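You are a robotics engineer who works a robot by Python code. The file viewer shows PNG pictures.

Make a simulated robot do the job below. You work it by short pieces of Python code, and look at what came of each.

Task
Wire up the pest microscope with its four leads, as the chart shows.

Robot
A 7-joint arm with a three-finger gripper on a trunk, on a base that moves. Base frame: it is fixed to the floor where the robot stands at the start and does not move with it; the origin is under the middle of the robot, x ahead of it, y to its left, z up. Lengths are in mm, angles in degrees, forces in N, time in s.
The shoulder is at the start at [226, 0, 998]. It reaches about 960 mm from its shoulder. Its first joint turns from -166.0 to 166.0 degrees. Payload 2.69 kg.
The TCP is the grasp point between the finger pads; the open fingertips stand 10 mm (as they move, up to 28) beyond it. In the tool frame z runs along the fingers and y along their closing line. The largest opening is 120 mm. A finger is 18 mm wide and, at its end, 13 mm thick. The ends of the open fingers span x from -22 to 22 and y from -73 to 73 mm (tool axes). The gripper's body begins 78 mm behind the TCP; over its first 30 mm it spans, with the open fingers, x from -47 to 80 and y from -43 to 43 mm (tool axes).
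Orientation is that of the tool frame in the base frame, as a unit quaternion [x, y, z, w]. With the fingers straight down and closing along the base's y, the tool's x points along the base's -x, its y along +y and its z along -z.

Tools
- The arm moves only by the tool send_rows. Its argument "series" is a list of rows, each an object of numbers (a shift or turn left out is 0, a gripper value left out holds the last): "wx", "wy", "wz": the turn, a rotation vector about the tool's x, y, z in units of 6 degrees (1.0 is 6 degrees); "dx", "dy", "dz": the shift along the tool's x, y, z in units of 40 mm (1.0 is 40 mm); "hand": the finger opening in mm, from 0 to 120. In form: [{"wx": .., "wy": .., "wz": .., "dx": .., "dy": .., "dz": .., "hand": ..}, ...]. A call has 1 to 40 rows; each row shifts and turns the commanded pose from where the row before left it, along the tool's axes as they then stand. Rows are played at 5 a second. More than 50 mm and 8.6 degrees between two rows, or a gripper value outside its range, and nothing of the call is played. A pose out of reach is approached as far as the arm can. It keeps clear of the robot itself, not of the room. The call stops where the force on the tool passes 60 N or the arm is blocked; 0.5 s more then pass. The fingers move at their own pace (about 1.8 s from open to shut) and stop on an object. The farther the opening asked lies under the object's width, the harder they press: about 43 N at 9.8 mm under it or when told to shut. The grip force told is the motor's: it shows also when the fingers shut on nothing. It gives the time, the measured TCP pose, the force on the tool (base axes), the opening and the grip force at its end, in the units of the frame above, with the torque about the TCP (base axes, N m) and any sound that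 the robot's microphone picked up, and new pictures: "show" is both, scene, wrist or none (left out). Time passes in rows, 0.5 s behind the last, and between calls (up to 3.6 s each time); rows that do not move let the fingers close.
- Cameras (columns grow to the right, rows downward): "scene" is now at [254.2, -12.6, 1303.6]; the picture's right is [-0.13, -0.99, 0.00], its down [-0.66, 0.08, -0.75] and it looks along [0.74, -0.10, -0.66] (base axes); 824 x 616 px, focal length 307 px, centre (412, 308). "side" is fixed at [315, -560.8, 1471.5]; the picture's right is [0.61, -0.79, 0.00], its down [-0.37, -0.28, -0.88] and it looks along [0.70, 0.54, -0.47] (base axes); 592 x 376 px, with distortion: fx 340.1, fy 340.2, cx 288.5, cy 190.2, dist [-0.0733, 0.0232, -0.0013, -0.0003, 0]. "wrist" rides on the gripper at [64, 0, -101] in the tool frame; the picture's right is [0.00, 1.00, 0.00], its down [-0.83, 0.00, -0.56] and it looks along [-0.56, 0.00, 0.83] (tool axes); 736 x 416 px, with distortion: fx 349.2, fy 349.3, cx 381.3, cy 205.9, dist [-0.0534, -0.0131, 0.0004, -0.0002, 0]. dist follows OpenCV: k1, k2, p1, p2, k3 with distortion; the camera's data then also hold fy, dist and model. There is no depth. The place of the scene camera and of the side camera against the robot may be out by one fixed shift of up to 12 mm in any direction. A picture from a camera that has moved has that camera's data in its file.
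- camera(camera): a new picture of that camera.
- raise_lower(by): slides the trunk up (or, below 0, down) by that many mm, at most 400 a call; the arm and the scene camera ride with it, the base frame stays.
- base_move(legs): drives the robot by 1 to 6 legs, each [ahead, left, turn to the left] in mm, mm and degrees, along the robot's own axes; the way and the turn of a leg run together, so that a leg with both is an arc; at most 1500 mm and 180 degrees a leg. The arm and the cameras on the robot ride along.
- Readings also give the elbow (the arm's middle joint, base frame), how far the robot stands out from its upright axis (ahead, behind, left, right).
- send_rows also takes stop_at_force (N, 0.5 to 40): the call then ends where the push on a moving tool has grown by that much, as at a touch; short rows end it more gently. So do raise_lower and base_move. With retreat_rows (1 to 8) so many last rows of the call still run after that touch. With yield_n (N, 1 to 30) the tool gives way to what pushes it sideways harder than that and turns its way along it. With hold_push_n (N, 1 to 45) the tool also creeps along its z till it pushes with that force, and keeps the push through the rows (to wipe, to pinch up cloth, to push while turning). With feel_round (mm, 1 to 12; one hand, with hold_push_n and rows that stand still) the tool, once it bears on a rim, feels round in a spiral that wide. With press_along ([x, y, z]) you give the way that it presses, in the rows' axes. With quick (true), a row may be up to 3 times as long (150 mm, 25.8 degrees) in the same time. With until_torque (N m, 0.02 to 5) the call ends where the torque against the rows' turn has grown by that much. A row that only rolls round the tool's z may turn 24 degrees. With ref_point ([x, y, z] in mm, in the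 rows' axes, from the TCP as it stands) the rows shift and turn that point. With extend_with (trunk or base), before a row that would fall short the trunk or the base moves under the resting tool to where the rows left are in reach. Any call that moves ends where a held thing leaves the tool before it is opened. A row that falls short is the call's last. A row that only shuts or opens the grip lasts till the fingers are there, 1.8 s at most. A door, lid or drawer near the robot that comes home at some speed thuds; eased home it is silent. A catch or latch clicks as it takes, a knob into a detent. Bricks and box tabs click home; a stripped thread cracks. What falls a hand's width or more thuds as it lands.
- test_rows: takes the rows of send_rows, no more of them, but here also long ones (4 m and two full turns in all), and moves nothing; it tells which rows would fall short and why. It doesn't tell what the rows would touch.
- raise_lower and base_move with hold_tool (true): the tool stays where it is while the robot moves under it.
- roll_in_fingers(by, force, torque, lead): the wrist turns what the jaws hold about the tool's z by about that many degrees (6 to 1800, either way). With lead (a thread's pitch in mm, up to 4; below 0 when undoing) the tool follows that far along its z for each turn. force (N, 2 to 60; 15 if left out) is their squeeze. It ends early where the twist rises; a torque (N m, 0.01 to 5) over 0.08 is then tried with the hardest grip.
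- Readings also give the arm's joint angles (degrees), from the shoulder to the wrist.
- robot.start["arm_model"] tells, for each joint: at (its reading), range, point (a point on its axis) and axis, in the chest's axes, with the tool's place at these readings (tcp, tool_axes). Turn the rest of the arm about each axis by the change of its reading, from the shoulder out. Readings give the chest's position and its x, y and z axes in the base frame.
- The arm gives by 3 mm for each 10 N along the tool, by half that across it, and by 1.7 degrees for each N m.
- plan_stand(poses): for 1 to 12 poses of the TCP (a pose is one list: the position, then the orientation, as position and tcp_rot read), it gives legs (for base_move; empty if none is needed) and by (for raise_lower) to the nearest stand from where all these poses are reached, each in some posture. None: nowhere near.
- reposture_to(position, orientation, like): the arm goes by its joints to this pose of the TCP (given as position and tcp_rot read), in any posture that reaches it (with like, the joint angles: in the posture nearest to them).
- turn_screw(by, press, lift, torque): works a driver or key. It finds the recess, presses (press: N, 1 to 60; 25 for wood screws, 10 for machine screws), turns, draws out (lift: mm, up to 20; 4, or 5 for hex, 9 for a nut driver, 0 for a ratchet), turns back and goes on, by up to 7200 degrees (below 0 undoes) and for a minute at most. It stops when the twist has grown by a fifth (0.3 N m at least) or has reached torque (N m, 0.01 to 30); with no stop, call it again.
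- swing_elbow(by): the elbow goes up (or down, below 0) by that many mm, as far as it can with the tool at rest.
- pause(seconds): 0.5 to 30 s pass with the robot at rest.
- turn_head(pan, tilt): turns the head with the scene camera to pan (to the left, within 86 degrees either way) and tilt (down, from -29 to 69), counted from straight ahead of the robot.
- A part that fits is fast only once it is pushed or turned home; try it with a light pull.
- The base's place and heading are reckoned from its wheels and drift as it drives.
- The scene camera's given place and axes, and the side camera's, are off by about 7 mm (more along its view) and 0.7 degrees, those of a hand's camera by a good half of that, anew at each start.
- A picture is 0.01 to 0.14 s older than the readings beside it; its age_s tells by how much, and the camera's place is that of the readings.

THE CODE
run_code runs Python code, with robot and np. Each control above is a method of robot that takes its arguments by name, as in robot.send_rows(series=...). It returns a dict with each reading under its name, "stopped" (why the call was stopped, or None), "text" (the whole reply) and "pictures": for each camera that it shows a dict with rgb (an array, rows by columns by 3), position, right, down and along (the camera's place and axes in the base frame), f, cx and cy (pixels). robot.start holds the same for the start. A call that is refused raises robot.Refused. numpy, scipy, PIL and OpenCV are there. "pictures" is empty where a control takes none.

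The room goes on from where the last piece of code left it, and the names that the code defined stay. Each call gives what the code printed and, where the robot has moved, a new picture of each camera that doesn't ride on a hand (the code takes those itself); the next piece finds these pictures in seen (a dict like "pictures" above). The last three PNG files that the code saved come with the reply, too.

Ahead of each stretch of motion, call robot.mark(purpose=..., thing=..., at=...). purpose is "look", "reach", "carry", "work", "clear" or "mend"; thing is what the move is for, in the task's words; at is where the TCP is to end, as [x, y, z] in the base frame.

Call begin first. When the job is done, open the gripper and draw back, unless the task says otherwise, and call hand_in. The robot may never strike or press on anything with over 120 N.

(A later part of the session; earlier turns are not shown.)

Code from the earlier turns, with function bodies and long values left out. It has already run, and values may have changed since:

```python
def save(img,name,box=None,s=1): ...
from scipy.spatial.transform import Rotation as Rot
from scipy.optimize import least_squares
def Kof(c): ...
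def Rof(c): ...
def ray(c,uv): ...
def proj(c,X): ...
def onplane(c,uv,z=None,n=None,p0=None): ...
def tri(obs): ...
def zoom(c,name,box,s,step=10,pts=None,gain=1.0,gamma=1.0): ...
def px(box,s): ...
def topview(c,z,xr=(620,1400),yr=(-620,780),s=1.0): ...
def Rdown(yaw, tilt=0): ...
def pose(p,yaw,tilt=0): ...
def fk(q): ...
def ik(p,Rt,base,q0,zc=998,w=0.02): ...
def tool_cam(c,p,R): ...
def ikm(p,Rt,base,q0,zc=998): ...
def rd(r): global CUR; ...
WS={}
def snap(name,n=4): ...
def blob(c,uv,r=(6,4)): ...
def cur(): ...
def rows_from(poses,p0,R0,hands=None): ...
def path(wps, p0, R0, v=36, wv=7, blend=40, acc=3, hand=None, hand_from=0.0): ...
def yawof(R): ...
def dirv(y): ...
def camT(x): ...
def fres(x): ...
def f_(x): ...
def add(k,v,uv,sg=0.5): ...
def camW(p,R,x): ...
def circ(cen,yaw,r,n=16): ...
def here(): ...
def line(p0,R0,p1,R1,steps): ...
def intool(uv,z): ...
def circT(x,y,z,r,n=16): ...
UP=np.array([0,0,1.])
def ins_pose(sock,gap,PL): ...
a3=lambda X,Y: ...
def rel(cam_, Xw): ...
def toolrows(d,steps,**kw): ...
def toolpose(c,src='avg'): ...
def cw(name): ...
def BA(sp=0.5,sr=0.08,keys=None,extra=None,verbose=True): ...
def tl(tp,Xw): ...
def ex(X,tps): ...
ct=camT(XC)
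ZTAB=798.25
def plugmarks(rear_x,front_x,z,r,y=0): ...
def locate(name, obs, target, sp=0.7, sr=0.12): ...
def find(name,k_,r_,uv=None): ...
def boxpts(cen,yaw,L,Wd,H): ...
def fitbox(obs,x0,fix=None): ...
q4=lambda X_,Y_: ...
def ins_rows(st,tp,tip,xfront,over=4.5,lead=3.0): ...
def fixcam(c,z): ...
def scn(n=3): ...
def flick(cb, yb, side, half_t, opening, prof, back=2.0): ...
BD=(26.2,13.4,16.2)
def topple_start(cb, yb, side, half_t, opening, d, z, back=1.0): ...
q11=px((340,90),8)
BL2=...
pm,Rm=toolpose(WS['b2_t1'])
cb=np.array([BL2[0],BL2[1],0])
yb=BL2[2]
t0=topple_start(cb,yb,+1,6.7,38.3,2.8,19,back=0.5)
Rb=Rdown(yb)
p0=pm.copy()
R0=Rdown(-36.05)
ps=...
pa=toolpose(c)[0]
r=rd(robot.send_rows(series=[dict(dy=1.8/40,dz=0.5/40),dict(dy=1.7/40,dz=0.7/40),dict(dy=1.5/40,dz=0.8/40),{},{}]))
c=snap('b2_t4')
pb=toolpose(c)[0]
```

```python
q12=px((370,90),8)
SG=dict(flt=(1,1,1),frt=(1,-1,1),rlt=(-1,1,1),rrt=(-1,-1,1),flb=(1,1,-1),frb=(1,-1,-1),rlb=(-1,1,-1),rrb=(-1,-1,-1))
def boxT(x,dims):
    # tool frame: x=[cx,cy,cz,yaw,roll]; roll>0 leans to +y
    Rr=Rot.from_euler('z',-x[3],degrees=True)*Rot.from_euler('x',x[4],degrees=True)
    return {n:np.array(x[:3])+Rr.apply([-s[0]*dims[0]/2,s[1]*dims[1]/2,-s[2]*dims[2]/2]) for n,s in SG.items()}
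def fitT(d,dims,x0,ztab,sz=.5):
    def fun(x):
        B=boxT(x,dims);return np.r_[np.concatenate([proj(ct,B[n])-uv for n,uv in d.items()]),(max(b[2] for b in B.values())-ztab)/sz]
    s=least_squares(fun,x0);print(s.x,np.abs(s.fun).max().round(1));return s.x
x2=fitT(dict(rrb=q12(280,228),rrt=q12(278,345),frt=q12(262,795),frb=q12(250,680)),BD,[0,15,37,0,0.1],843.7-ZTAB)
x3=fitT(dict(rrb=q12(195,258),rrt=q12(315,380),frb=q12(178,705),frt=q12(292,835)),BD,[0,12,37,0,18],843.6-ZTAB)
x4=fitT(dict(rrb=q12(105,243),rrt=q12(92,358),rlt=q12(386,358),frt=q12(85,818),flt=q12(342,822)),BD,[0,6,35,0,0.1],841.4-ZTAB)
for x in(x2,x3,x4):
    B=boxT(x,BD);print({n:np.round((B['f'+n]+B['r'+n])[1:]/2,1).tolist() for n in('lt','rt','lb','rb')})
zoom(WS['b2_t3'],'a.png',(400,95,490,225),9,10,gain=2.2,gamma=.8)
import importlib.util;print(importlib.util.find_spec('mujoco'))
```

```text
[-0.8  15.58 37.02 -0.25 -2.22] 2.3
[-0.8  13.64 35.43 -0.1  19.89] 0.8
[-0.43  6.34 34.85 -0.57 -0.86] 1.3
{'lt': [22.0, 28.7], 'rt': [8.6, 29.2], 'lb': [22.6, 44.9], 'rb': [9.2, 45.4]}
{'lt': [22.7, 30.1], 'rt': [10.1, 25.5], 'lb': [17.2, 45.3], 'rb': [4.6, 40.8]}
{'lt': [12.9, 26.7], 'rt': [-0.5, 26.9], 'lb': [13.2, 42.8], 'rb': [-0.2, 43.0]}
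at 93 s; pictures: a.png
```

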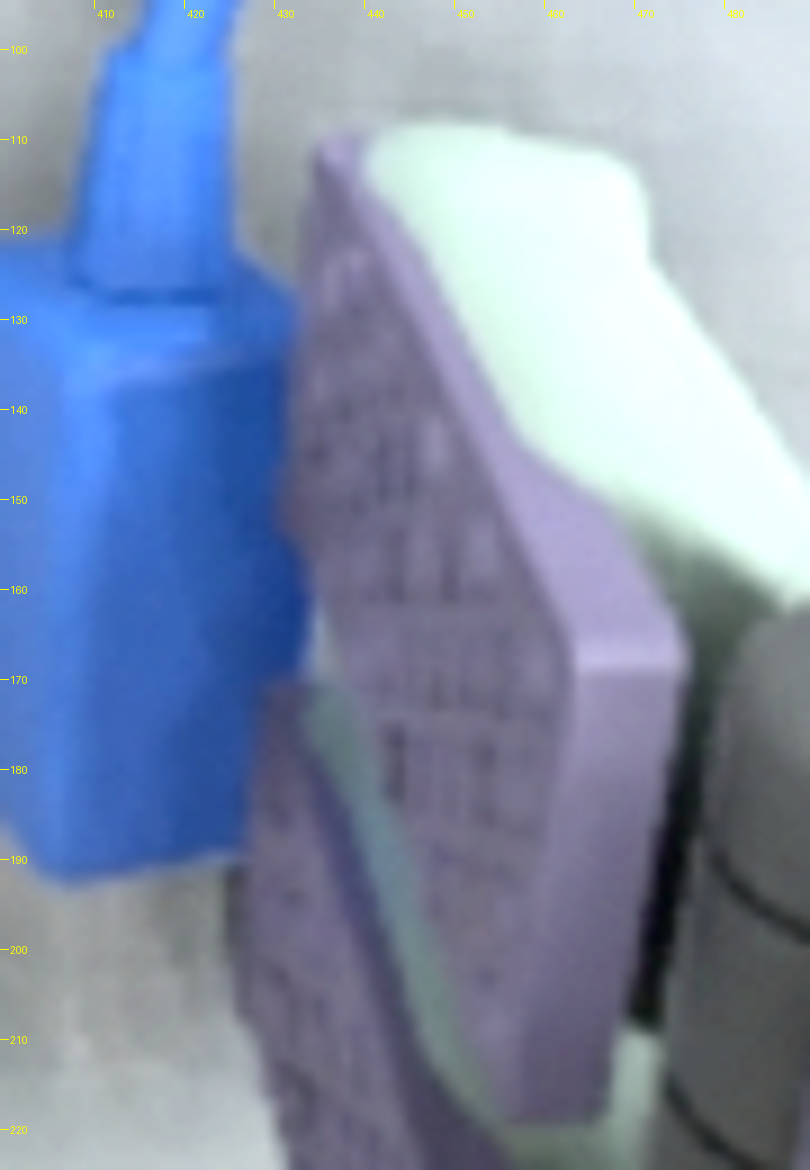

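```python
def roll_rows(side,pre=1.6):
    du=[0,2,2.5,2,2,2,1.5,1];dz=[pre,0,0,1.6,2.0,2.2,2.2,2.0]
    return [dict(dy=side*u/40,dz=z/40) for u,z in zip(du,dz)]
shift=x4[1]+6.7-3.5-19.15;print(shift)
rows=[dict(dz=-4.5/40,dy=-0.5/40),dict(dz=-1.8/40,dy=(shift+.5)*.45/40),dict(dy=(shift+.5)*.45/40),dict(dy=(shift+.5)*.1/40,dz=1/40)]+[dict(dz=1/40)]*6
robot.mark(purpose='mend',thing='blue lead, first plug: tip it onto its broad face',at=(pb+shift*dirv(yb+90)+[0,0,2.5]).tolist())
r=rd(robot.send_rows(series=rows,stop_at_force=3))
c=snap('b2_t5');pa=toolpose(c)[0];print(pa)
zoom(c,'a.png',(370,90,480,230),6,10,gain=2.0,gamma=.85)
if r['stopped'] and 842.5<pa[2]<846.5:
    robot.mark(purpose='work',thing='blue lead, first plug: tip it onto its broad face',at=(pa+13*dirv(yb+90)-[0,0,11.6]).tolist())
    r=rd(robot.send_rows(series=roll_rows(+1)+[{}]))
    c=snap('b2_t6');pb=toolpose(c)[0];print(pb,Rb.inv().apply(pb-pa))
    zoom(c,'b.png',(340,90,470,240),8,10,gain=2.0,gamma=.85)
```

```text
-9.606537451727988
{'stopped': "stopped in row 8: the force on the tool changed by as much as was asked; the commanded pose now lies on the row's line, as far along as the tool got", 'clock': 95.5, 'position': [918.5, -268.8, 844.4], 'tcp_rot': [0.323, 0.946, 0.0, 0.001], 'force': [-0.6, 0.1, 0.3], 'moment': [-0.01, 0.01, 0.01], 'grip_width': 38.3, 'gripper_force': 0.0, 'joint angles': [88.6, 94.1, -77.2, 134.2, -78.1, 96.3, -103.8], 'elbow': [618.9, -465.4, 1031.2], 'robot x, y, heading': [401.6, -72.3, -8.3], 'trunk travel left (down, up)': [-577.0, 36.0]}
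   > stopped in row 8: the force on the tool changed by as much as was asked; the commanded pose now lies on the row's line, as far along as the tool got
b2_t5 cam in tool [  66.59   -0.37 -101.63] [-0.553, 0.0011, 0.8331] [0.0031, 1.0, 0.0007]
[ 917.65 -268.56  844.6 ]
{'stopped': None, 'clock': 97.5, 'position': [926.9, -258.0, 831.7], 'tcp_rot': [0.323, 0.946, 0.0, 0.001], 'force': [-0.2, -0.5, -1.0], 'moment': [0.03, -0.01, 0.03], 'grip_width': 38.3, 'gripper_force': 0.1, 'joint angles': [86.3, 93.7, -79.2, 134.3, -79.8, 95.1, -101.7], 'elbow': [629.9, -463.4, 1028.3], 'robot x, y, heading': [401.6, -72.3, -8.3], 'trunk travel left (down, up)': [-577.0, 36.0]}
b2_t6 cam in tool [  65.15   -1.4  -103.02] [-0.5537, 0.0012, 0.8327] [0.0046, 1.0, 0.0015]
[ 926.34 -258.63  832.63] [-0.74 13.17 11.98]
at 98 s; pictures: scene, side, a.png, b.png
```

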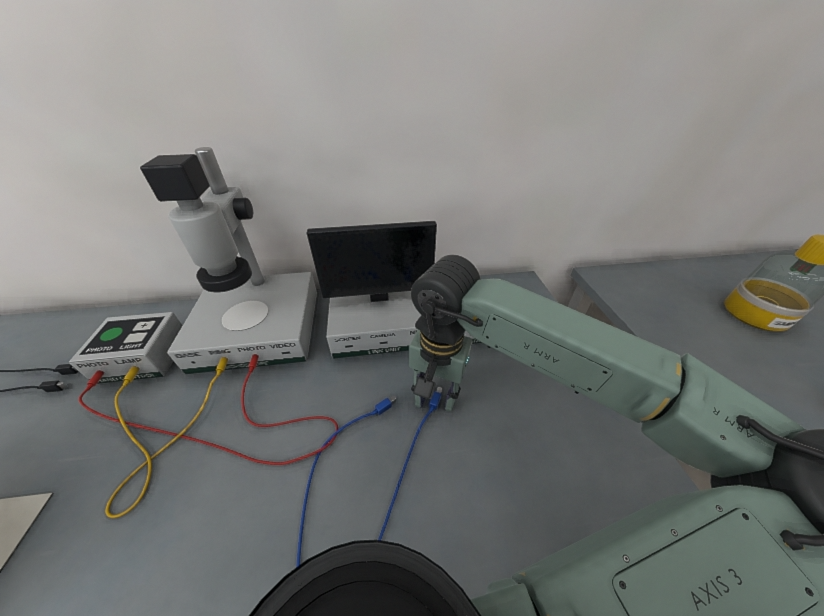

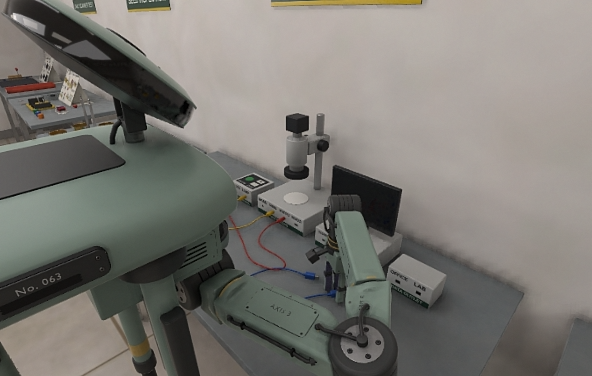

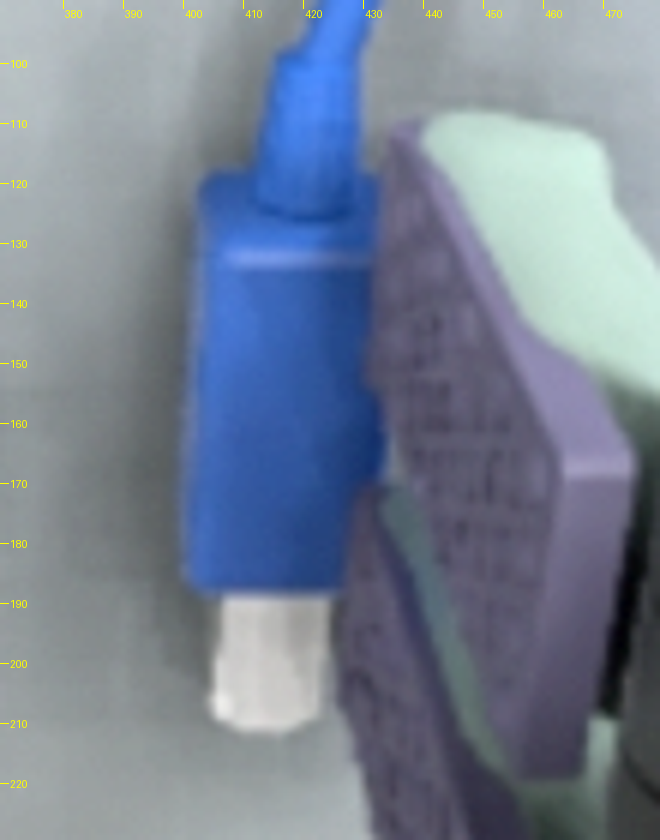

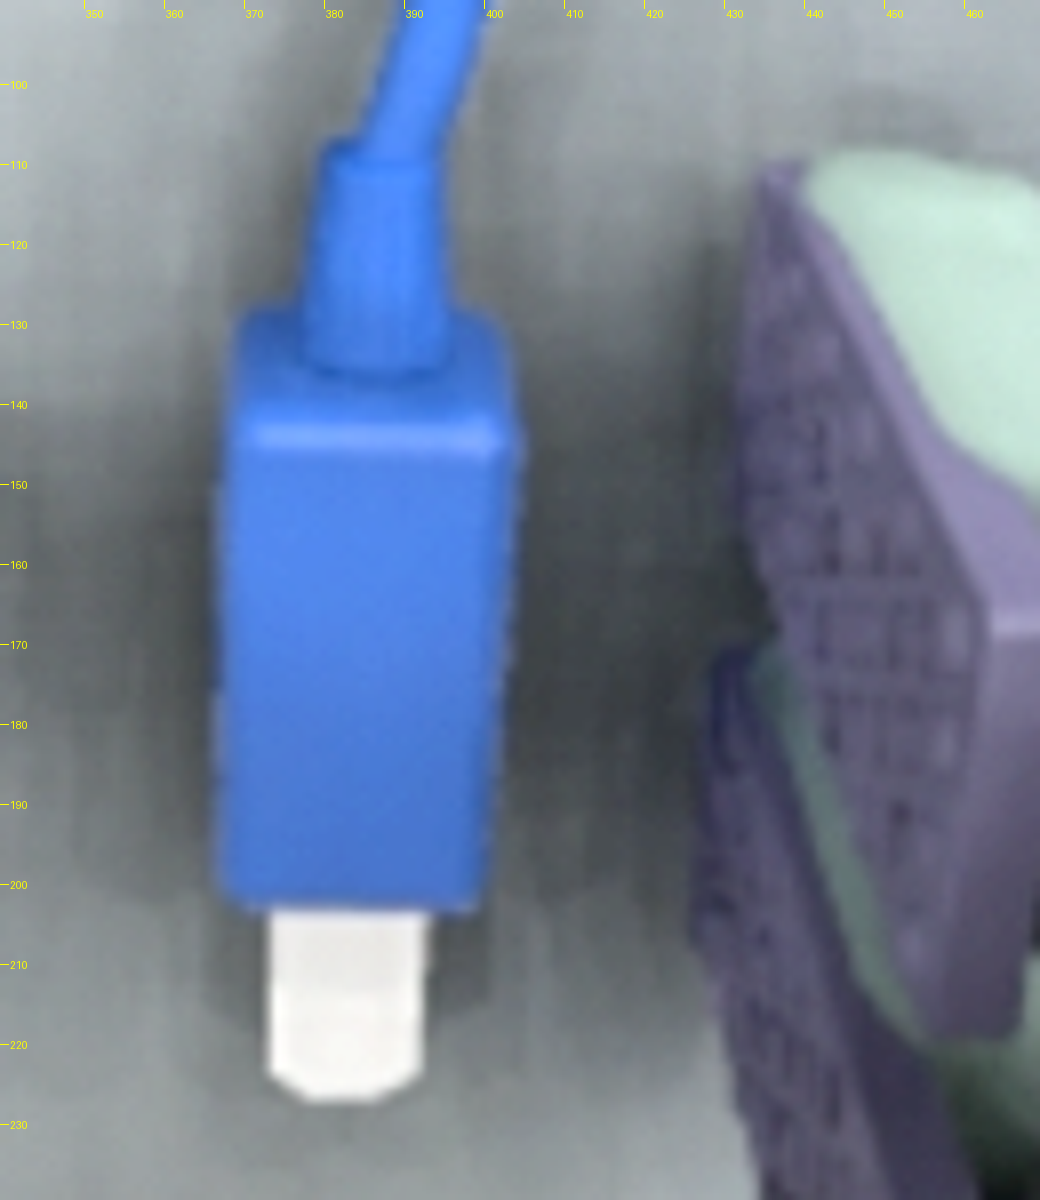

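```python
x6=fitT(dict(rrb=q11(238,312),rrt=q11(217,440),rlt=q11(526,440),frt=q11(215,908),flt=q11(485,912)),BD,[0,1,26,0,0.1],832.6-ZTAB)
shift=x6[1]+6.7-5.5-19.15;print(shift)
rows=[dict(dz=-7/40),dict(dz=-7/40,dy=-3/40),dict(dz=-1/40,dy=(shift+3)*.5/40),dict(dy=(shift+3)*.4/40),dict(dy=(shift+3)*.1/40,dz=.8/40)]+[dict(dz=1/40)]*6
robot.mark(purpose='mend',thing='blue lead, first plug: tip it onto its broad face',at=(pb+shift*dirv(yb+90)+[0,0,12]).tolist())
r=rd(robot.send_rows(series=rows,stop_at_force=3))
c=snap('b2_t7');pa=toolpose(c)[0];print(pa)
zoom(c,'a.png',(370,90,480,230),8,10,gain=2.0,gamma=.85)
```

```text
[-0.92  0.78 26.28 -1.17  0.02] 1.2
-17.168793717104393
{'stopped': "stopped in row 11: the force on the tool changed by as much as was asked; the commanded pose now lies on the row's line, as far along as the tool got", 'clock': 100.5, 'position': [915.5, -273.9, 844.1], 'tcp_rot': [0.323, 0.946, 0.0, 0.001], 'force': [-0.9, 0.3, 0.6], 'moment': [-0.01, 0.0, 0.01], 'grip_width': 38.3, 'gripper_force': 0.1, 'joint angles': [89.4, 93.9, -77.1, 134.3, -78.1, 96.4, -104.4], 'elbow': [613.0, -463.3, 1030.9], 'robot x, y, heading': [401.6, -72.3, -8.3], 'trunk travel left (down, up)': [-577.0, 36.0]}
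   > stopped in row 11: the force on the tool changed by as much as was asked; the commanded pose now lies on the row's line, as far along as the tool got
b2_t7 cam in tool [  65.63    1.01 -101.72] [-0.5529, 0.0029, 0.8333] [0.0034, 1.0, -0.0013]
[ 915.51 -273.32  844.34]
at 101 s; pictures: scene, side, a.png
```

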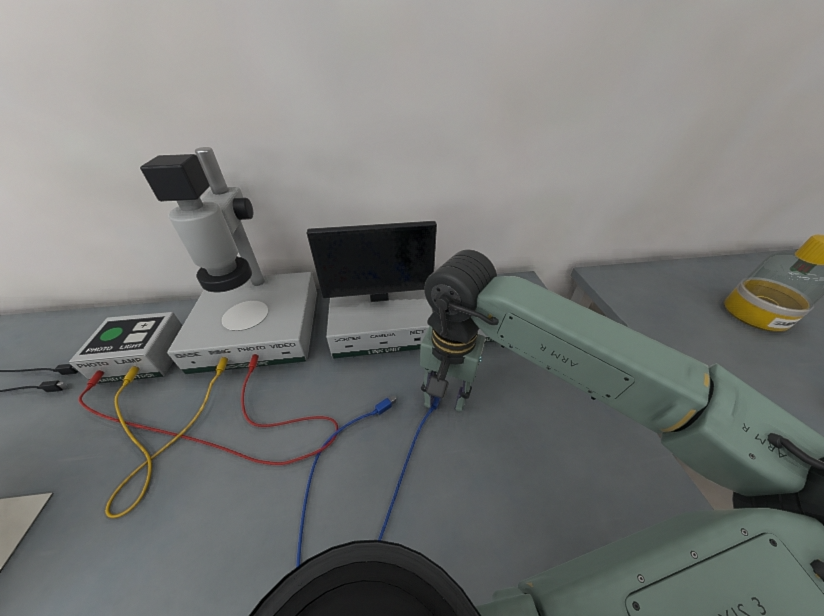

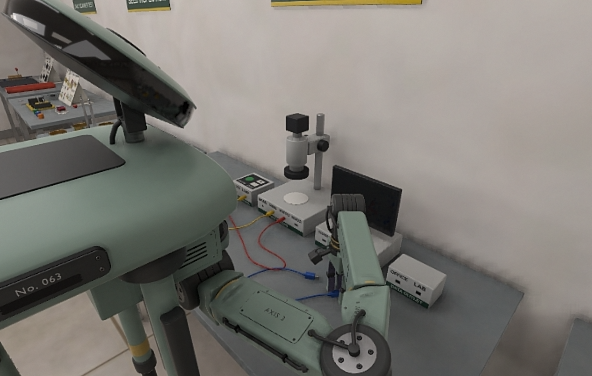

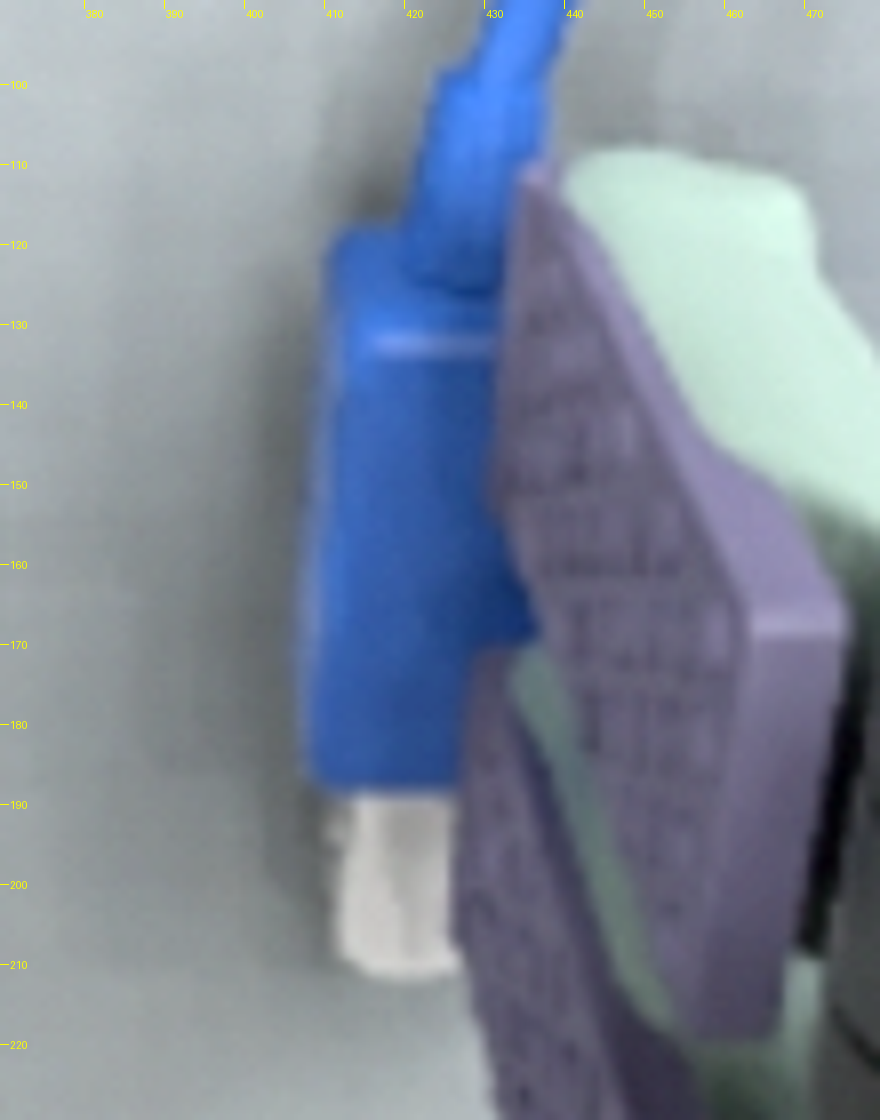

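```python
robot.mark(purpose='work',thing='blue lead, first plug: tip it onto its broad face',at=(pa+7*dirv(yb+90)).tolist())
r=rd(robot.send_rows(series=[dict(dz=2.0/40),dict(dy=2/40),dict(dy=3/40),dict(dy=2/40),{},{}]))
c=snap('b2_t8');pb=toolpose(c)[0];print(pb,Rb.inv().apply(pb-pa),'force tool',Rb.inv().apply(r['mean force']))
zoom(c,'b.png',(370,90,480,230),8,10,gain=2.0,gamma=.85)
```

```text
{'stopped': None, 'clock': 101.8, 'position': [919.5, -266.4, 844.2], 'tcp_rot': [0.324, 0.946, 0.002, 0.002], 'force': [0.1, -0.6, 6.3], 'moment': [0.13, -0.06, 0.0], 'grip_width': 38.3, 'gripper_force': 0.4, 'joint angles': [88.3, 94.0, -77.2, 134.2, -78.1, 96.1, -103.5], 'elbow': [619.7, -464.9, 1037.0], 'robot x, y, heading': [401.6, -72.3, -8.3], 'trunk travel left (down, up)': [-577.0, 36.0]}
   > mean force: [0.7, -0.13, 5.96]
b2_t8 cam in tool [  64.66   -0.49 -101.17] [-0.5555, 0.0018, 0.8315] [0.0054, 1.0, 0.0015]
[ 919.51 -266.87  844.27] [0.81 7.55 0.08] force tool [-0.63  0.33 -5.96]
at 102 s; pictures: scene, side, b.png
```

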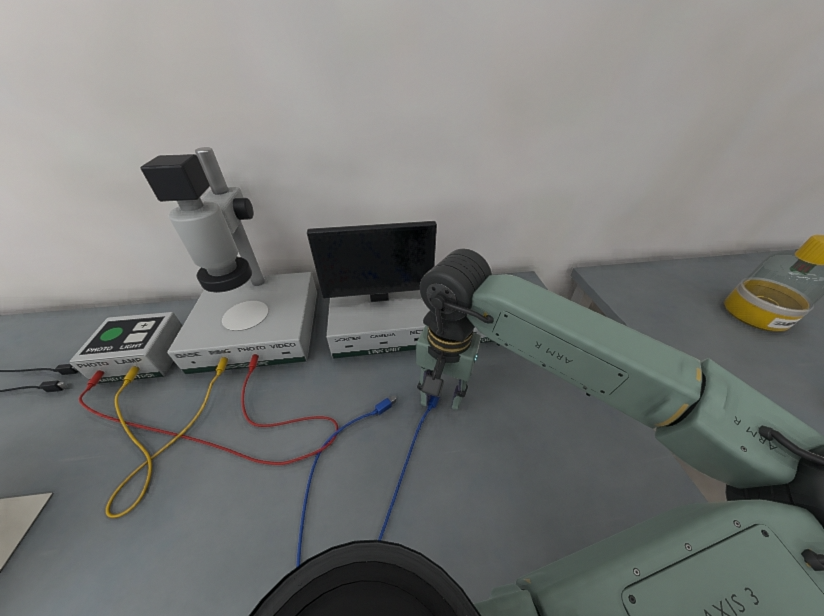

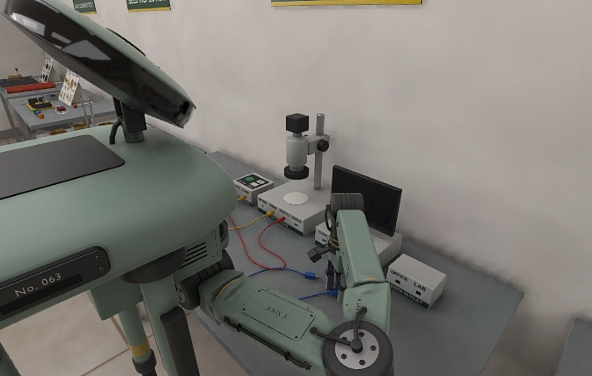

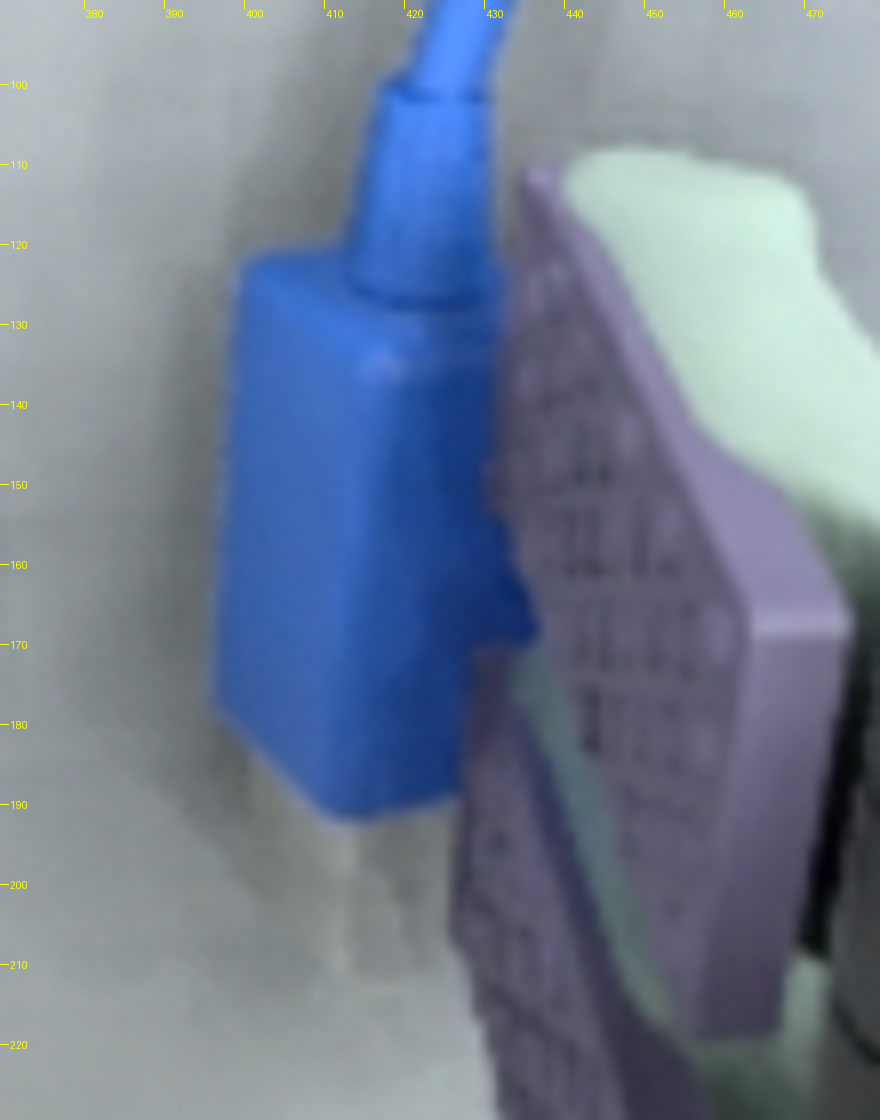

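```python
def showT(x):
    B=boxT(x,BD);print({n:np.round((B['f'+n]+B['r'+n])[1:]/2,1).tolist() for n in('lt','rt','lb','rb')})
x8=fitT(dict(rrb=q12(238,255),rrt=q12(378,372),frb=q12(210,708),frt=q12(342,828)),BD,[0,12,37,0,18],844.3-ZTAB);showT(x8)
r=rd(robot.send_rows(series=[dict(dy=1.8/40,dz=.3/40),dict(dy=1.7/40,dz=.5/40),{},{}]))
c=snap('b2_t9');pb=toolpose(c)[0];print(pb,Rb.inv().apply(pb-pa),'force tool',Rb.inv().apply(r['mean force']))
zoom(c,'b.png',(370,90,480,230),8,10,gain=2.0,gamma=.85)
```

```text
[-0.69 15.97 35.92 -0.82 23.25] 1.5
{'lt': [25.3, 31.1], 'rt': [13.0, 25.8], 'lb': [18.9, 46.0], 'rb': [6.6, 40.7]}
{'stopped': None, 'clock': 102.7, 'position': [922.6, -262.7, 843.5], 'tcp_rot': [0.323, 0.946, 0.003, 0.001], 'force': [0.6, 1.3, 4.4], 'moment': [0.11, -0.08, -0.03], 'grip_width': 38.3, 'gripper_force': 0.8, 'joint angles': [87.5, 94.0, -77.4, 134.1, -78.2, 95.9, -102.9], 'elbow': [622.5, -465.9, 1031.8], 'robot x, y, heading': [401.6, -72.3, -8.3], 'trunk travel left (down, up)': [-577.0, 36.0]}
   > mean force: [1.33, 1.3, 4.45]
b2_t9 cam in tool [  64.09   -0.99 -100.91] [-0.5569, -0.0004, 0.8306] [0.0034, 1.0, 0.0026]
[ 922.68 -263.69  843.49] [ 0.27 12.    0.86] force tool [-0.25  1.84 -4.45]
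at 103 s; pictures: scene, side, b.png
```

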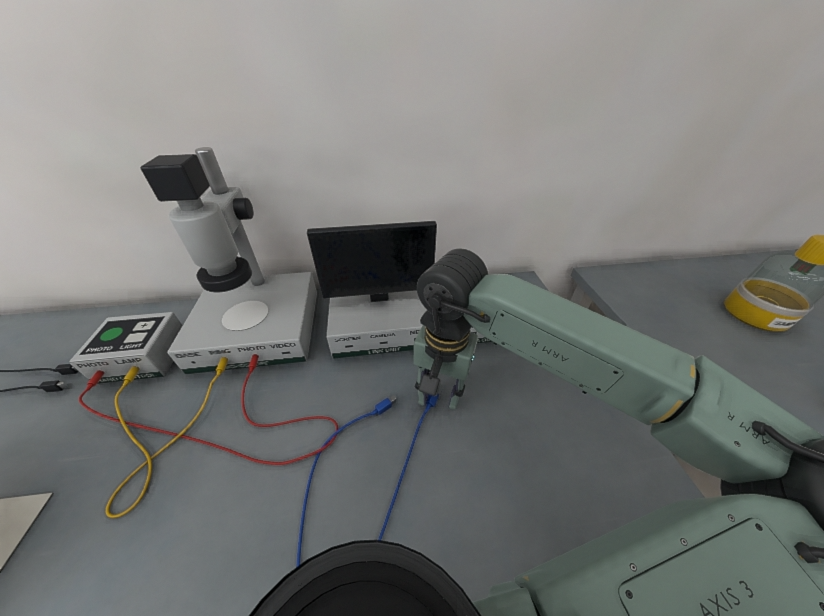

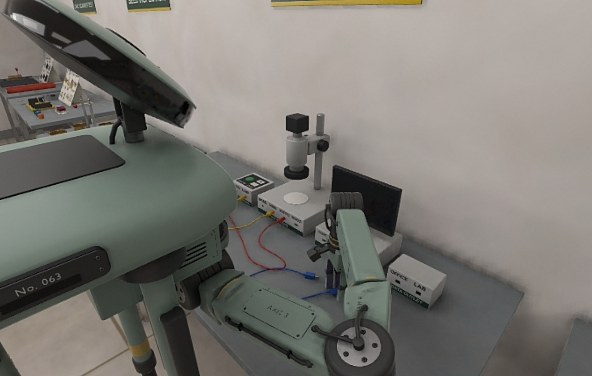

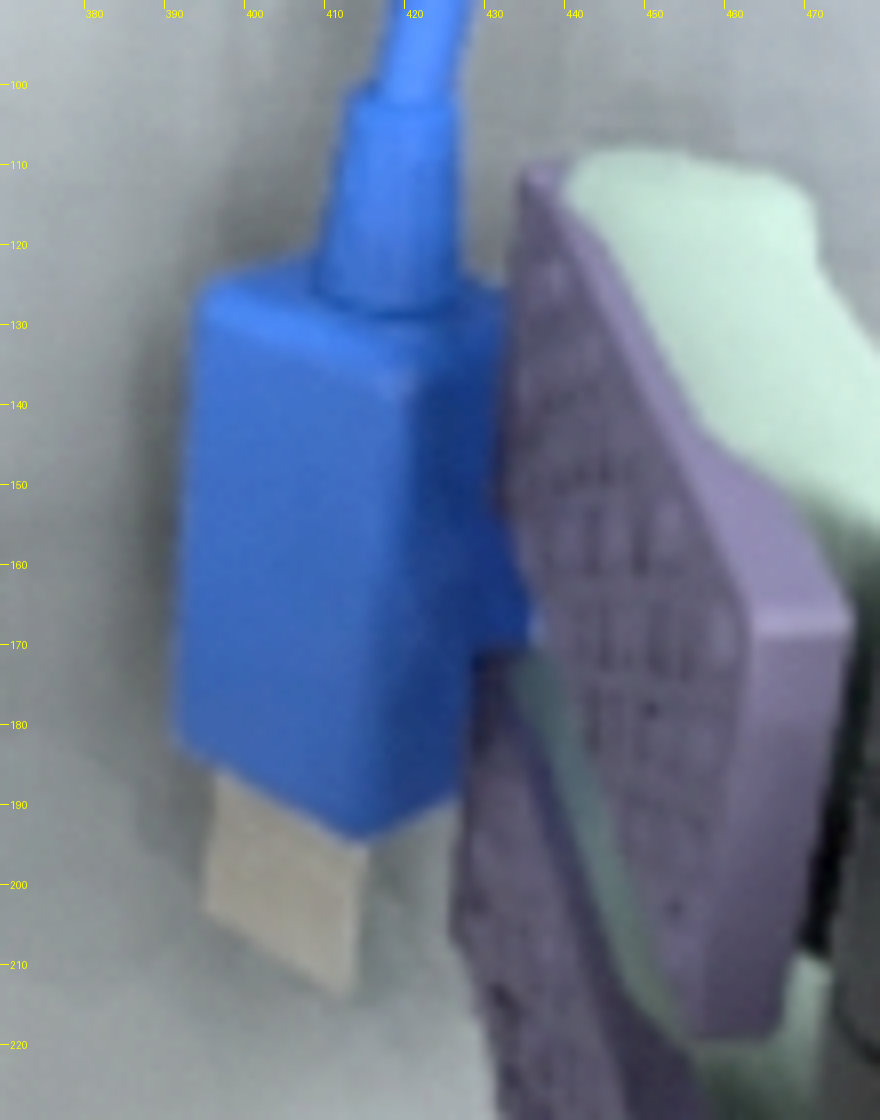

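```python
x9=fitT(dict(rrb=q12(192,290),rrt=q12(402,392),frb=q12(168,738),frt=q12(362,850)),BD,[0,12,37,0,38],843.5-ZTAB);showT(x9)
r=rd(robot.send_rows(series=[dict(dy=1.2/40,dz=.9/40),dict(dy=1.2/40,dz=1.1/40),{},{}]))
c=snap('b2_t10');pb=toolpose(c)[0];print(pb,Rb.inv().apply(pb-pa),'force tool',Rb.inv().apply(r['mean force']))
zoom(c,'b.png',(370,90,480,230),8,10,gain=2.0,gamma=.85)
```

```text
[-1.03 14.34 34.76 -0.84 37.83] 0.8
{'lt': [24.6, 32.5], 'rt': [14.0, 24.3], 'lb': [14.7, 45.3], 'rb': [4.1, 37.0]}
{'stopped': None, 'clock': 103.6, 'position': [924.6, -263.6, 838.6], 'tcp_rot': [0.324, 0.946, 0.0, 0.0], 'force': [-0.2, 0.2, 0.0], 'moment': [0.02, 0.02, 0.02], 'grip_width': 38.3, 'gripper_force': 0.1, 'joint angles': [87.2, 94.0, -78.0, 134.2, -78.7, 95.7, -102.6], 'elbow': [626.5, -466.3, 1032.4], 'robot x, y, heading': [401.6, -72.4, -8.3], 'trunk travel left (down, up)': [-577.0, 36.0]}
   > mean force: [-0.12, -0.45, 0.15]
b2_t10 cam in tool [  66.48   -1.59 -102.8 ] [-0.5553, 0.0034, 0.8316] [0.0057, 1.0, -0.0003]
[ 923.61 -263.86  839.48] [-0.57 12.44  4.87] force tool [-0.18 -0.43 -0.15]
at 104 s; pictures: scene, side, b.png
```

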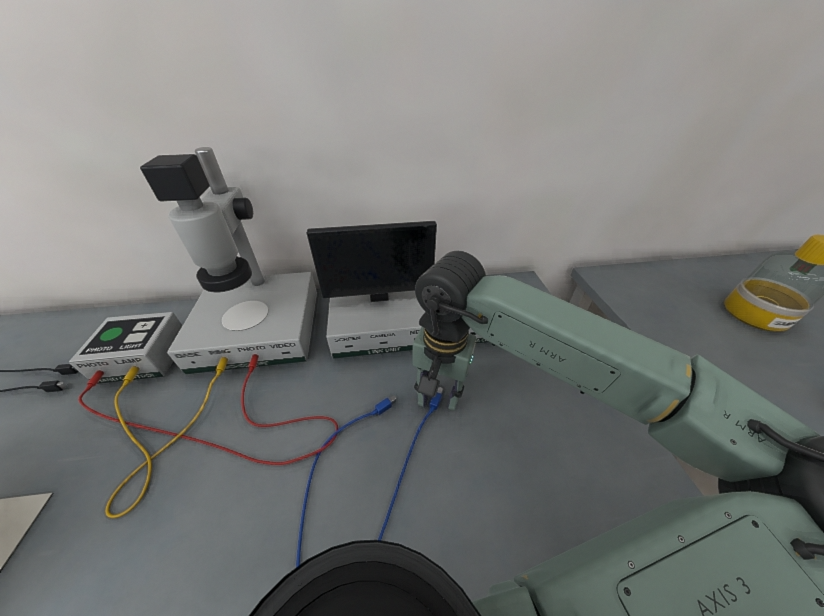

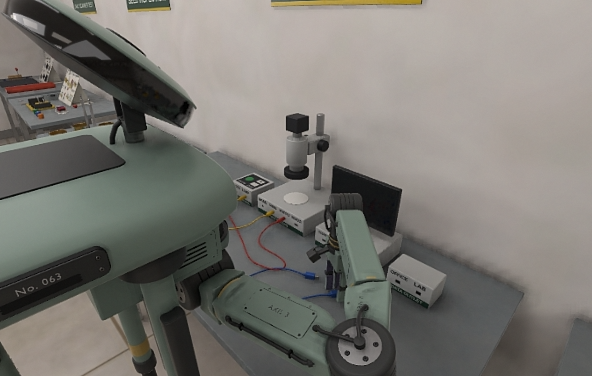

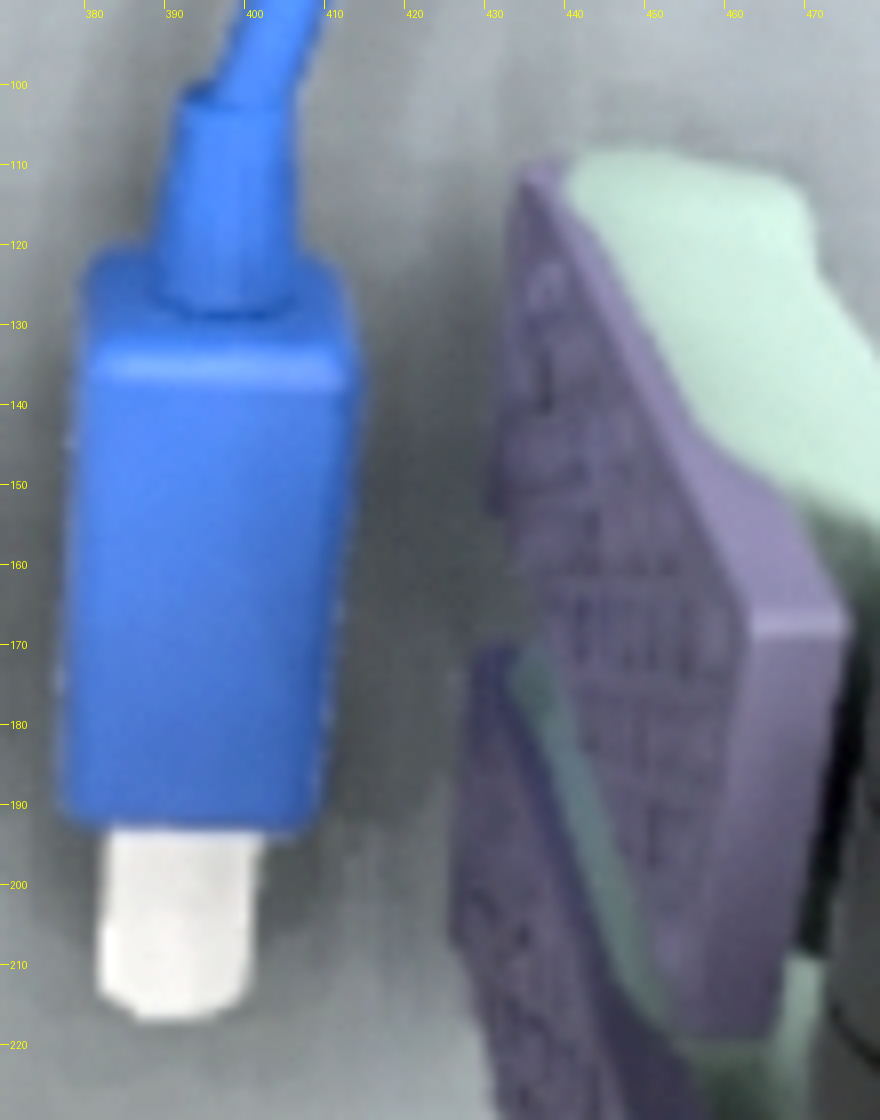

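```python
x10=fitT(dict(rrb=q12(85,245),rrt=q12(75,368),rlt=q12(372,375),frt=q12(55,825),flt=q12(318,835)),BD,[0,5,33,0,0.1],839.5-ZTAB)
pm,Rm=toolpose(WS['b2_t10']);cb=pm+Rm.apply(x10[:3]);cb[2]=0;yb=yawof(Rm)+x10[3];print(cb,yb)
ZTIP=29.5
def Rlean(yaw,beta): return Rdown(yaw)*Rot.from_euler('x',-beta,degrees=True)   # beta>0: left finger higher
def tip_pose(cb,yb,u,z,beta,w,back,side=1):
    # leading pad's tip edge at u (to the lean side, from the plug's axis) and z above the table
    R=Rlean(yb,side*beta);Pw=cb-back*dirv(yb)+side*u*dirv(yb+90)+[0,0,828.6-ZTIP+z]
    return Pw-R.apply([0,side*w/2,ZTIP]),R
BETA=22;WO=19.3
pre=tip_pose(cb,yb,6.7-5.3,21.5,BETA,WO,10.6);print(pre[0])
R0=Rdown(yawof(Rm));p1=pm+[0,0,10]
ps=[(p1,R0)]+line(p1,R0,*pre,[1,1.3,1.3,1])+[(pre[0]-[0,0,k_],pre[1]) for k_ in(1.8,3.2,4.2,5.2,6.2,7.2,8.2,9.2)]
rows=rows_from(ps,pm,R0,[None,WO-.2]+[None]*20)
print(robot.test_rows(series=rows)['text'])
```

```text
[-0.21  5.05 33.1  -2.19  0.05] 1.2
[ 926.85 -260.      0.  ] -39.981963652610496
[ 906.78 -267.44  844.34]
every row is in reach
at 104 s; pictures: scene, side
```

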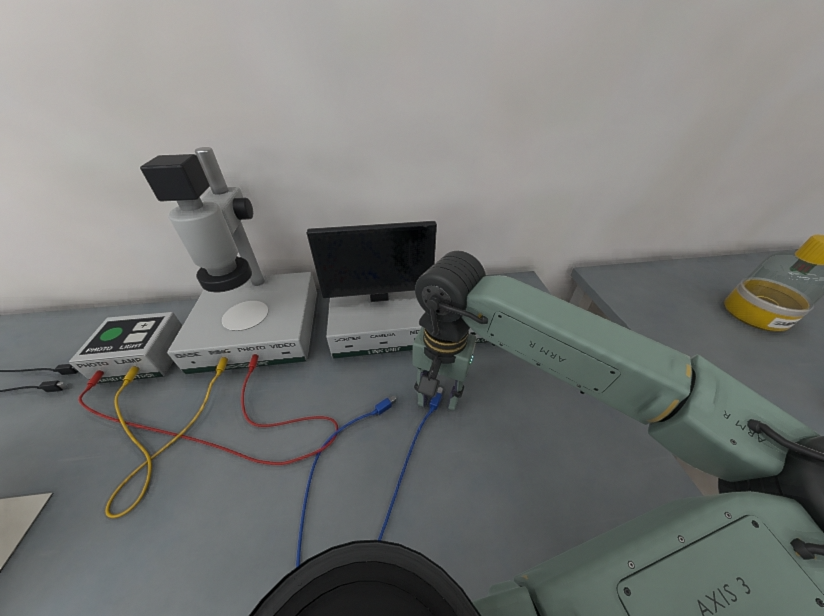

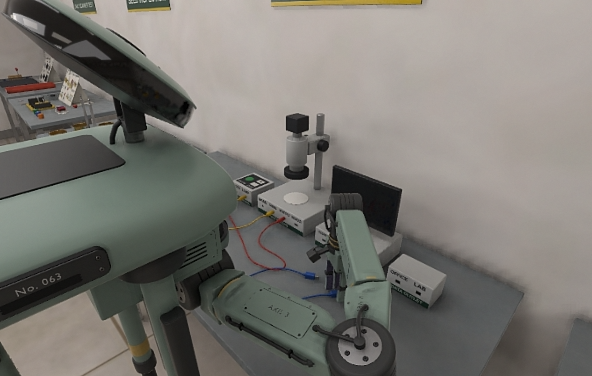

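```python
robot.mark(purpose='mend',thing='blue lead, first plug: roll it and pinch it',at=pre[0].tolist())
r=rd(robot.send_rows(series=rows[:5]+[{}]));CMD=pre
c=snap('b2_u0');print(pre[0],toolpose(c)[0])
def boxW(cb,yb,dims,phi=0):
    return boxpts(np.array([cb[0],cb[1],ZTAB+dims[2]/2]),yb,*dims)
zoom(c,'b.png',(335,105,445,245),8,10,proj(cw('b2_u0'),list(boxW(cb,yb,BD).values())),gain=2.0,gamma=.85)
```

```text
{'stopped': None, 'clock': 105.1, 'position': [907.4, -266.9, 844.7], 'tcp_rot': [0.336, 0.922, 0.178, 0.069], 'force': [0.4, -0.9, -0.6], 'moment': [0.02, 0.03, 0.03], 'grip_width': 19.3, 'gripper_force': 0.2, 'joint angles': [103.5, 79.9, -73.8, 137.7, -76.2, 87.9, -113.4], 'elbow': [526.6, -450.8, 947.5], 'robot x, y, heading': [401.6, -72.3, -8.3], 'trunk travel left (down, up)': [-577.0, 36.0]}
b2_u0 cam in tool [  66.18   -0.8  -101.72] [-0.5544, 0.0065, 0.8322] [0.006, 1.0, -0.0038]
[ 906.78 -267.44  844.34] [ 906.79 -266.81  844.9 ]
at 105 s; pictures: scene, side, b.png
```

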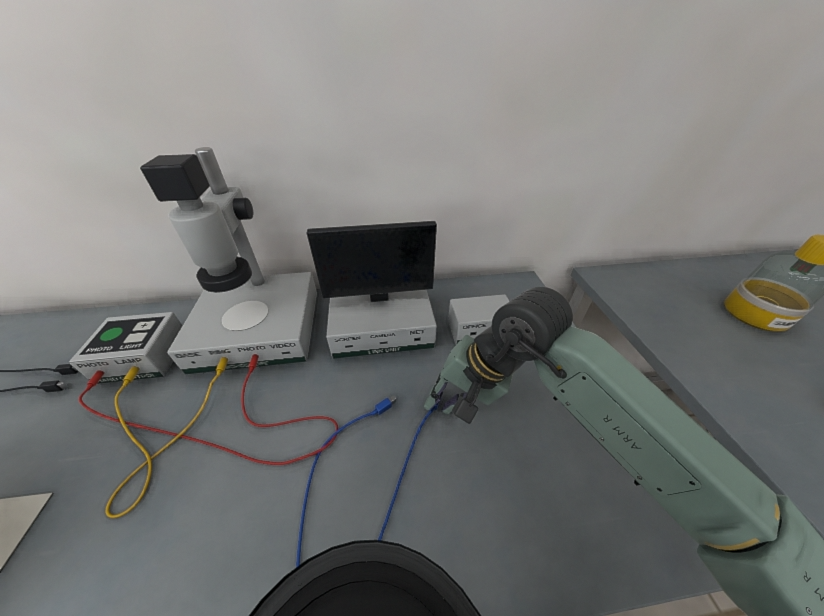

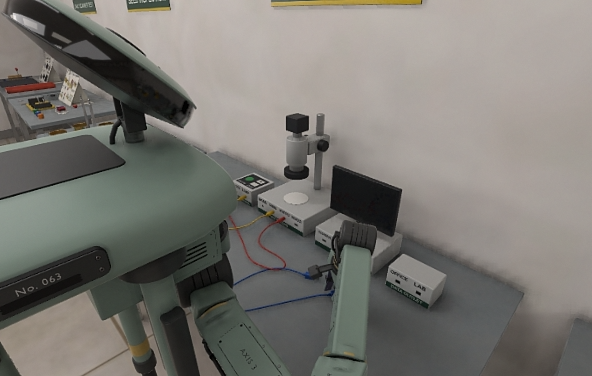

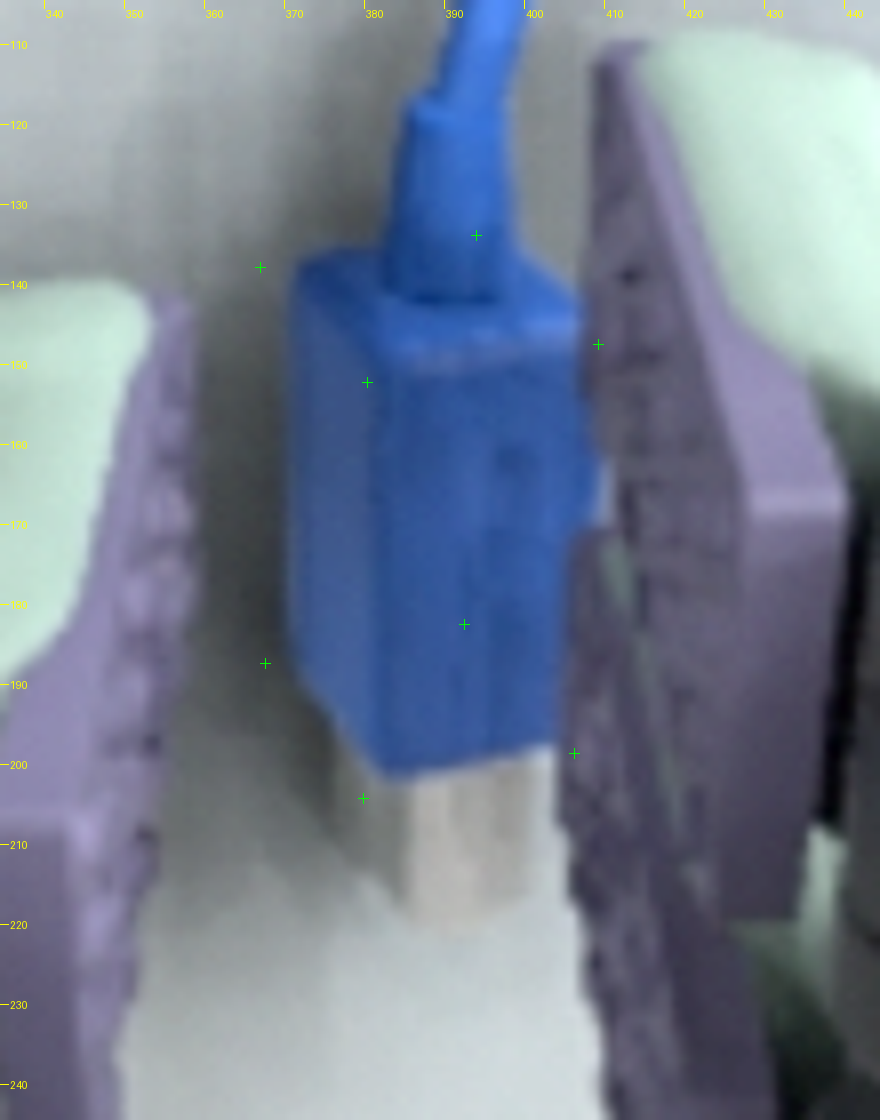

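```python
Rl=pre[1];lat=dirv(yb+90)
def wrows(R,ds,**kw): return [dict(zip(('dx','dy','dz'),map(float,R.inv().apply(d)/40)),**kw) for d in ds]
r=rd(robot.send_rows(series=wrows(Rl,[-k_*UP for k_ in(1.8,1.4,1,1,1,1,1,1)]),stop_at_force=3))
c=snap('b2_u1');pa=toolpose(c)[0];print(pa)
zoom(c,'a.png',(335,105,445,245),6,10,gain=2.0,gamma=.85)
if r['stopped']:
    robot.mark(purpose='work',thing='blue lead, first plug: roll it and pinch it',at=(pa+9.5*lat).tolist())
    r=rd(robot.send_rows(series=wrows(Rl,[-2*UP,2*lat,3*lat,2.5*lat-.1*UP,2*lat-.4*UP])+[{},{}]))
    c=snap('b2_u2');pb=toolpose(c)[0];print(pb,(pb-pa)@lat,(pb-pa)[2],'force',np.array(r['mean force'])@lat,r['mean force'])
    zoom(c,'b.png',(335,105,445,245),8,10,gain=2.0,gamma=.85)
```

```text
{'stopped': "stopped in row 8: the force on the tool changed by as much as was asked; the commanded pose now lies on the row's line, as far along as the tool got", 'clock': 107.5, 'position': [907.8, -266.6, 838.3], 'tcp_rot': [0.337, 0.922, 0.178, 0.069], 'force': [-0.4, 0.3, 1.5], 'moment': [0.0, 0.01, 0.0], 'grip_width': 19.3, 'gripper_force': 0.0, 'joint angles': [103.7, 79.4, -75.0, 137.9, -77.3, 87.7, -113.6], 'elbow': [524.2, -445.4, 942.2], 'robot x, y, heading': [401.6, -72.3, -8.3], 'trunk travel left (down, up)': [-577.0, 36.0]}
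   > stopped in row 8: the force on the tool changed by as much as was asked; the commanded pose now lies on the row's line, as far along as the tool got
b2_u1 cam in tool [  66.56   -1.11 -100.85] [-0.554, 0.0034, 0.8326] [0.0078, 1.0, 0.0011]
[ 906.93 -266.48  837.94]
{'stopped': None, 'clock': 108.9, 'position': [913.6, -258.2, 837.5], 'tcp_rot': [0.336, 0.922, 0.181, 0.069], 'force': [1.5, 1.6, 7.8], 'moment': [0.08, -0.18, 0.02], 'grip_width': 19.5, 'gripper_force': 1.5, 'joint angles': [102.1, 79.6, -75.2, 137.9, -77.7, 87.0, -112.0], 'elbow': [535.1, -449.1, 942.4], 'robot x, y, heading': [401.7, -72.3, -8.3], 'trunk travel left (down, up)': [-577.0, 36.0]}
   > mean force: [1.08, 0.69, 7.37]
b2_u2 cam in tool [  65.7    -1.19 -102.29] [-0.5539, 0.0008, 0.8326] [0.0042, 1.0, 0.0017]
[ 912.76 -258.69  837.73] 9.71268307191598 -0.2072406304417882 force 1.2226604043964169 [1.08, 0.69, 7.37]
at 109 s; pictures: scene, side, a.png, b.png
```

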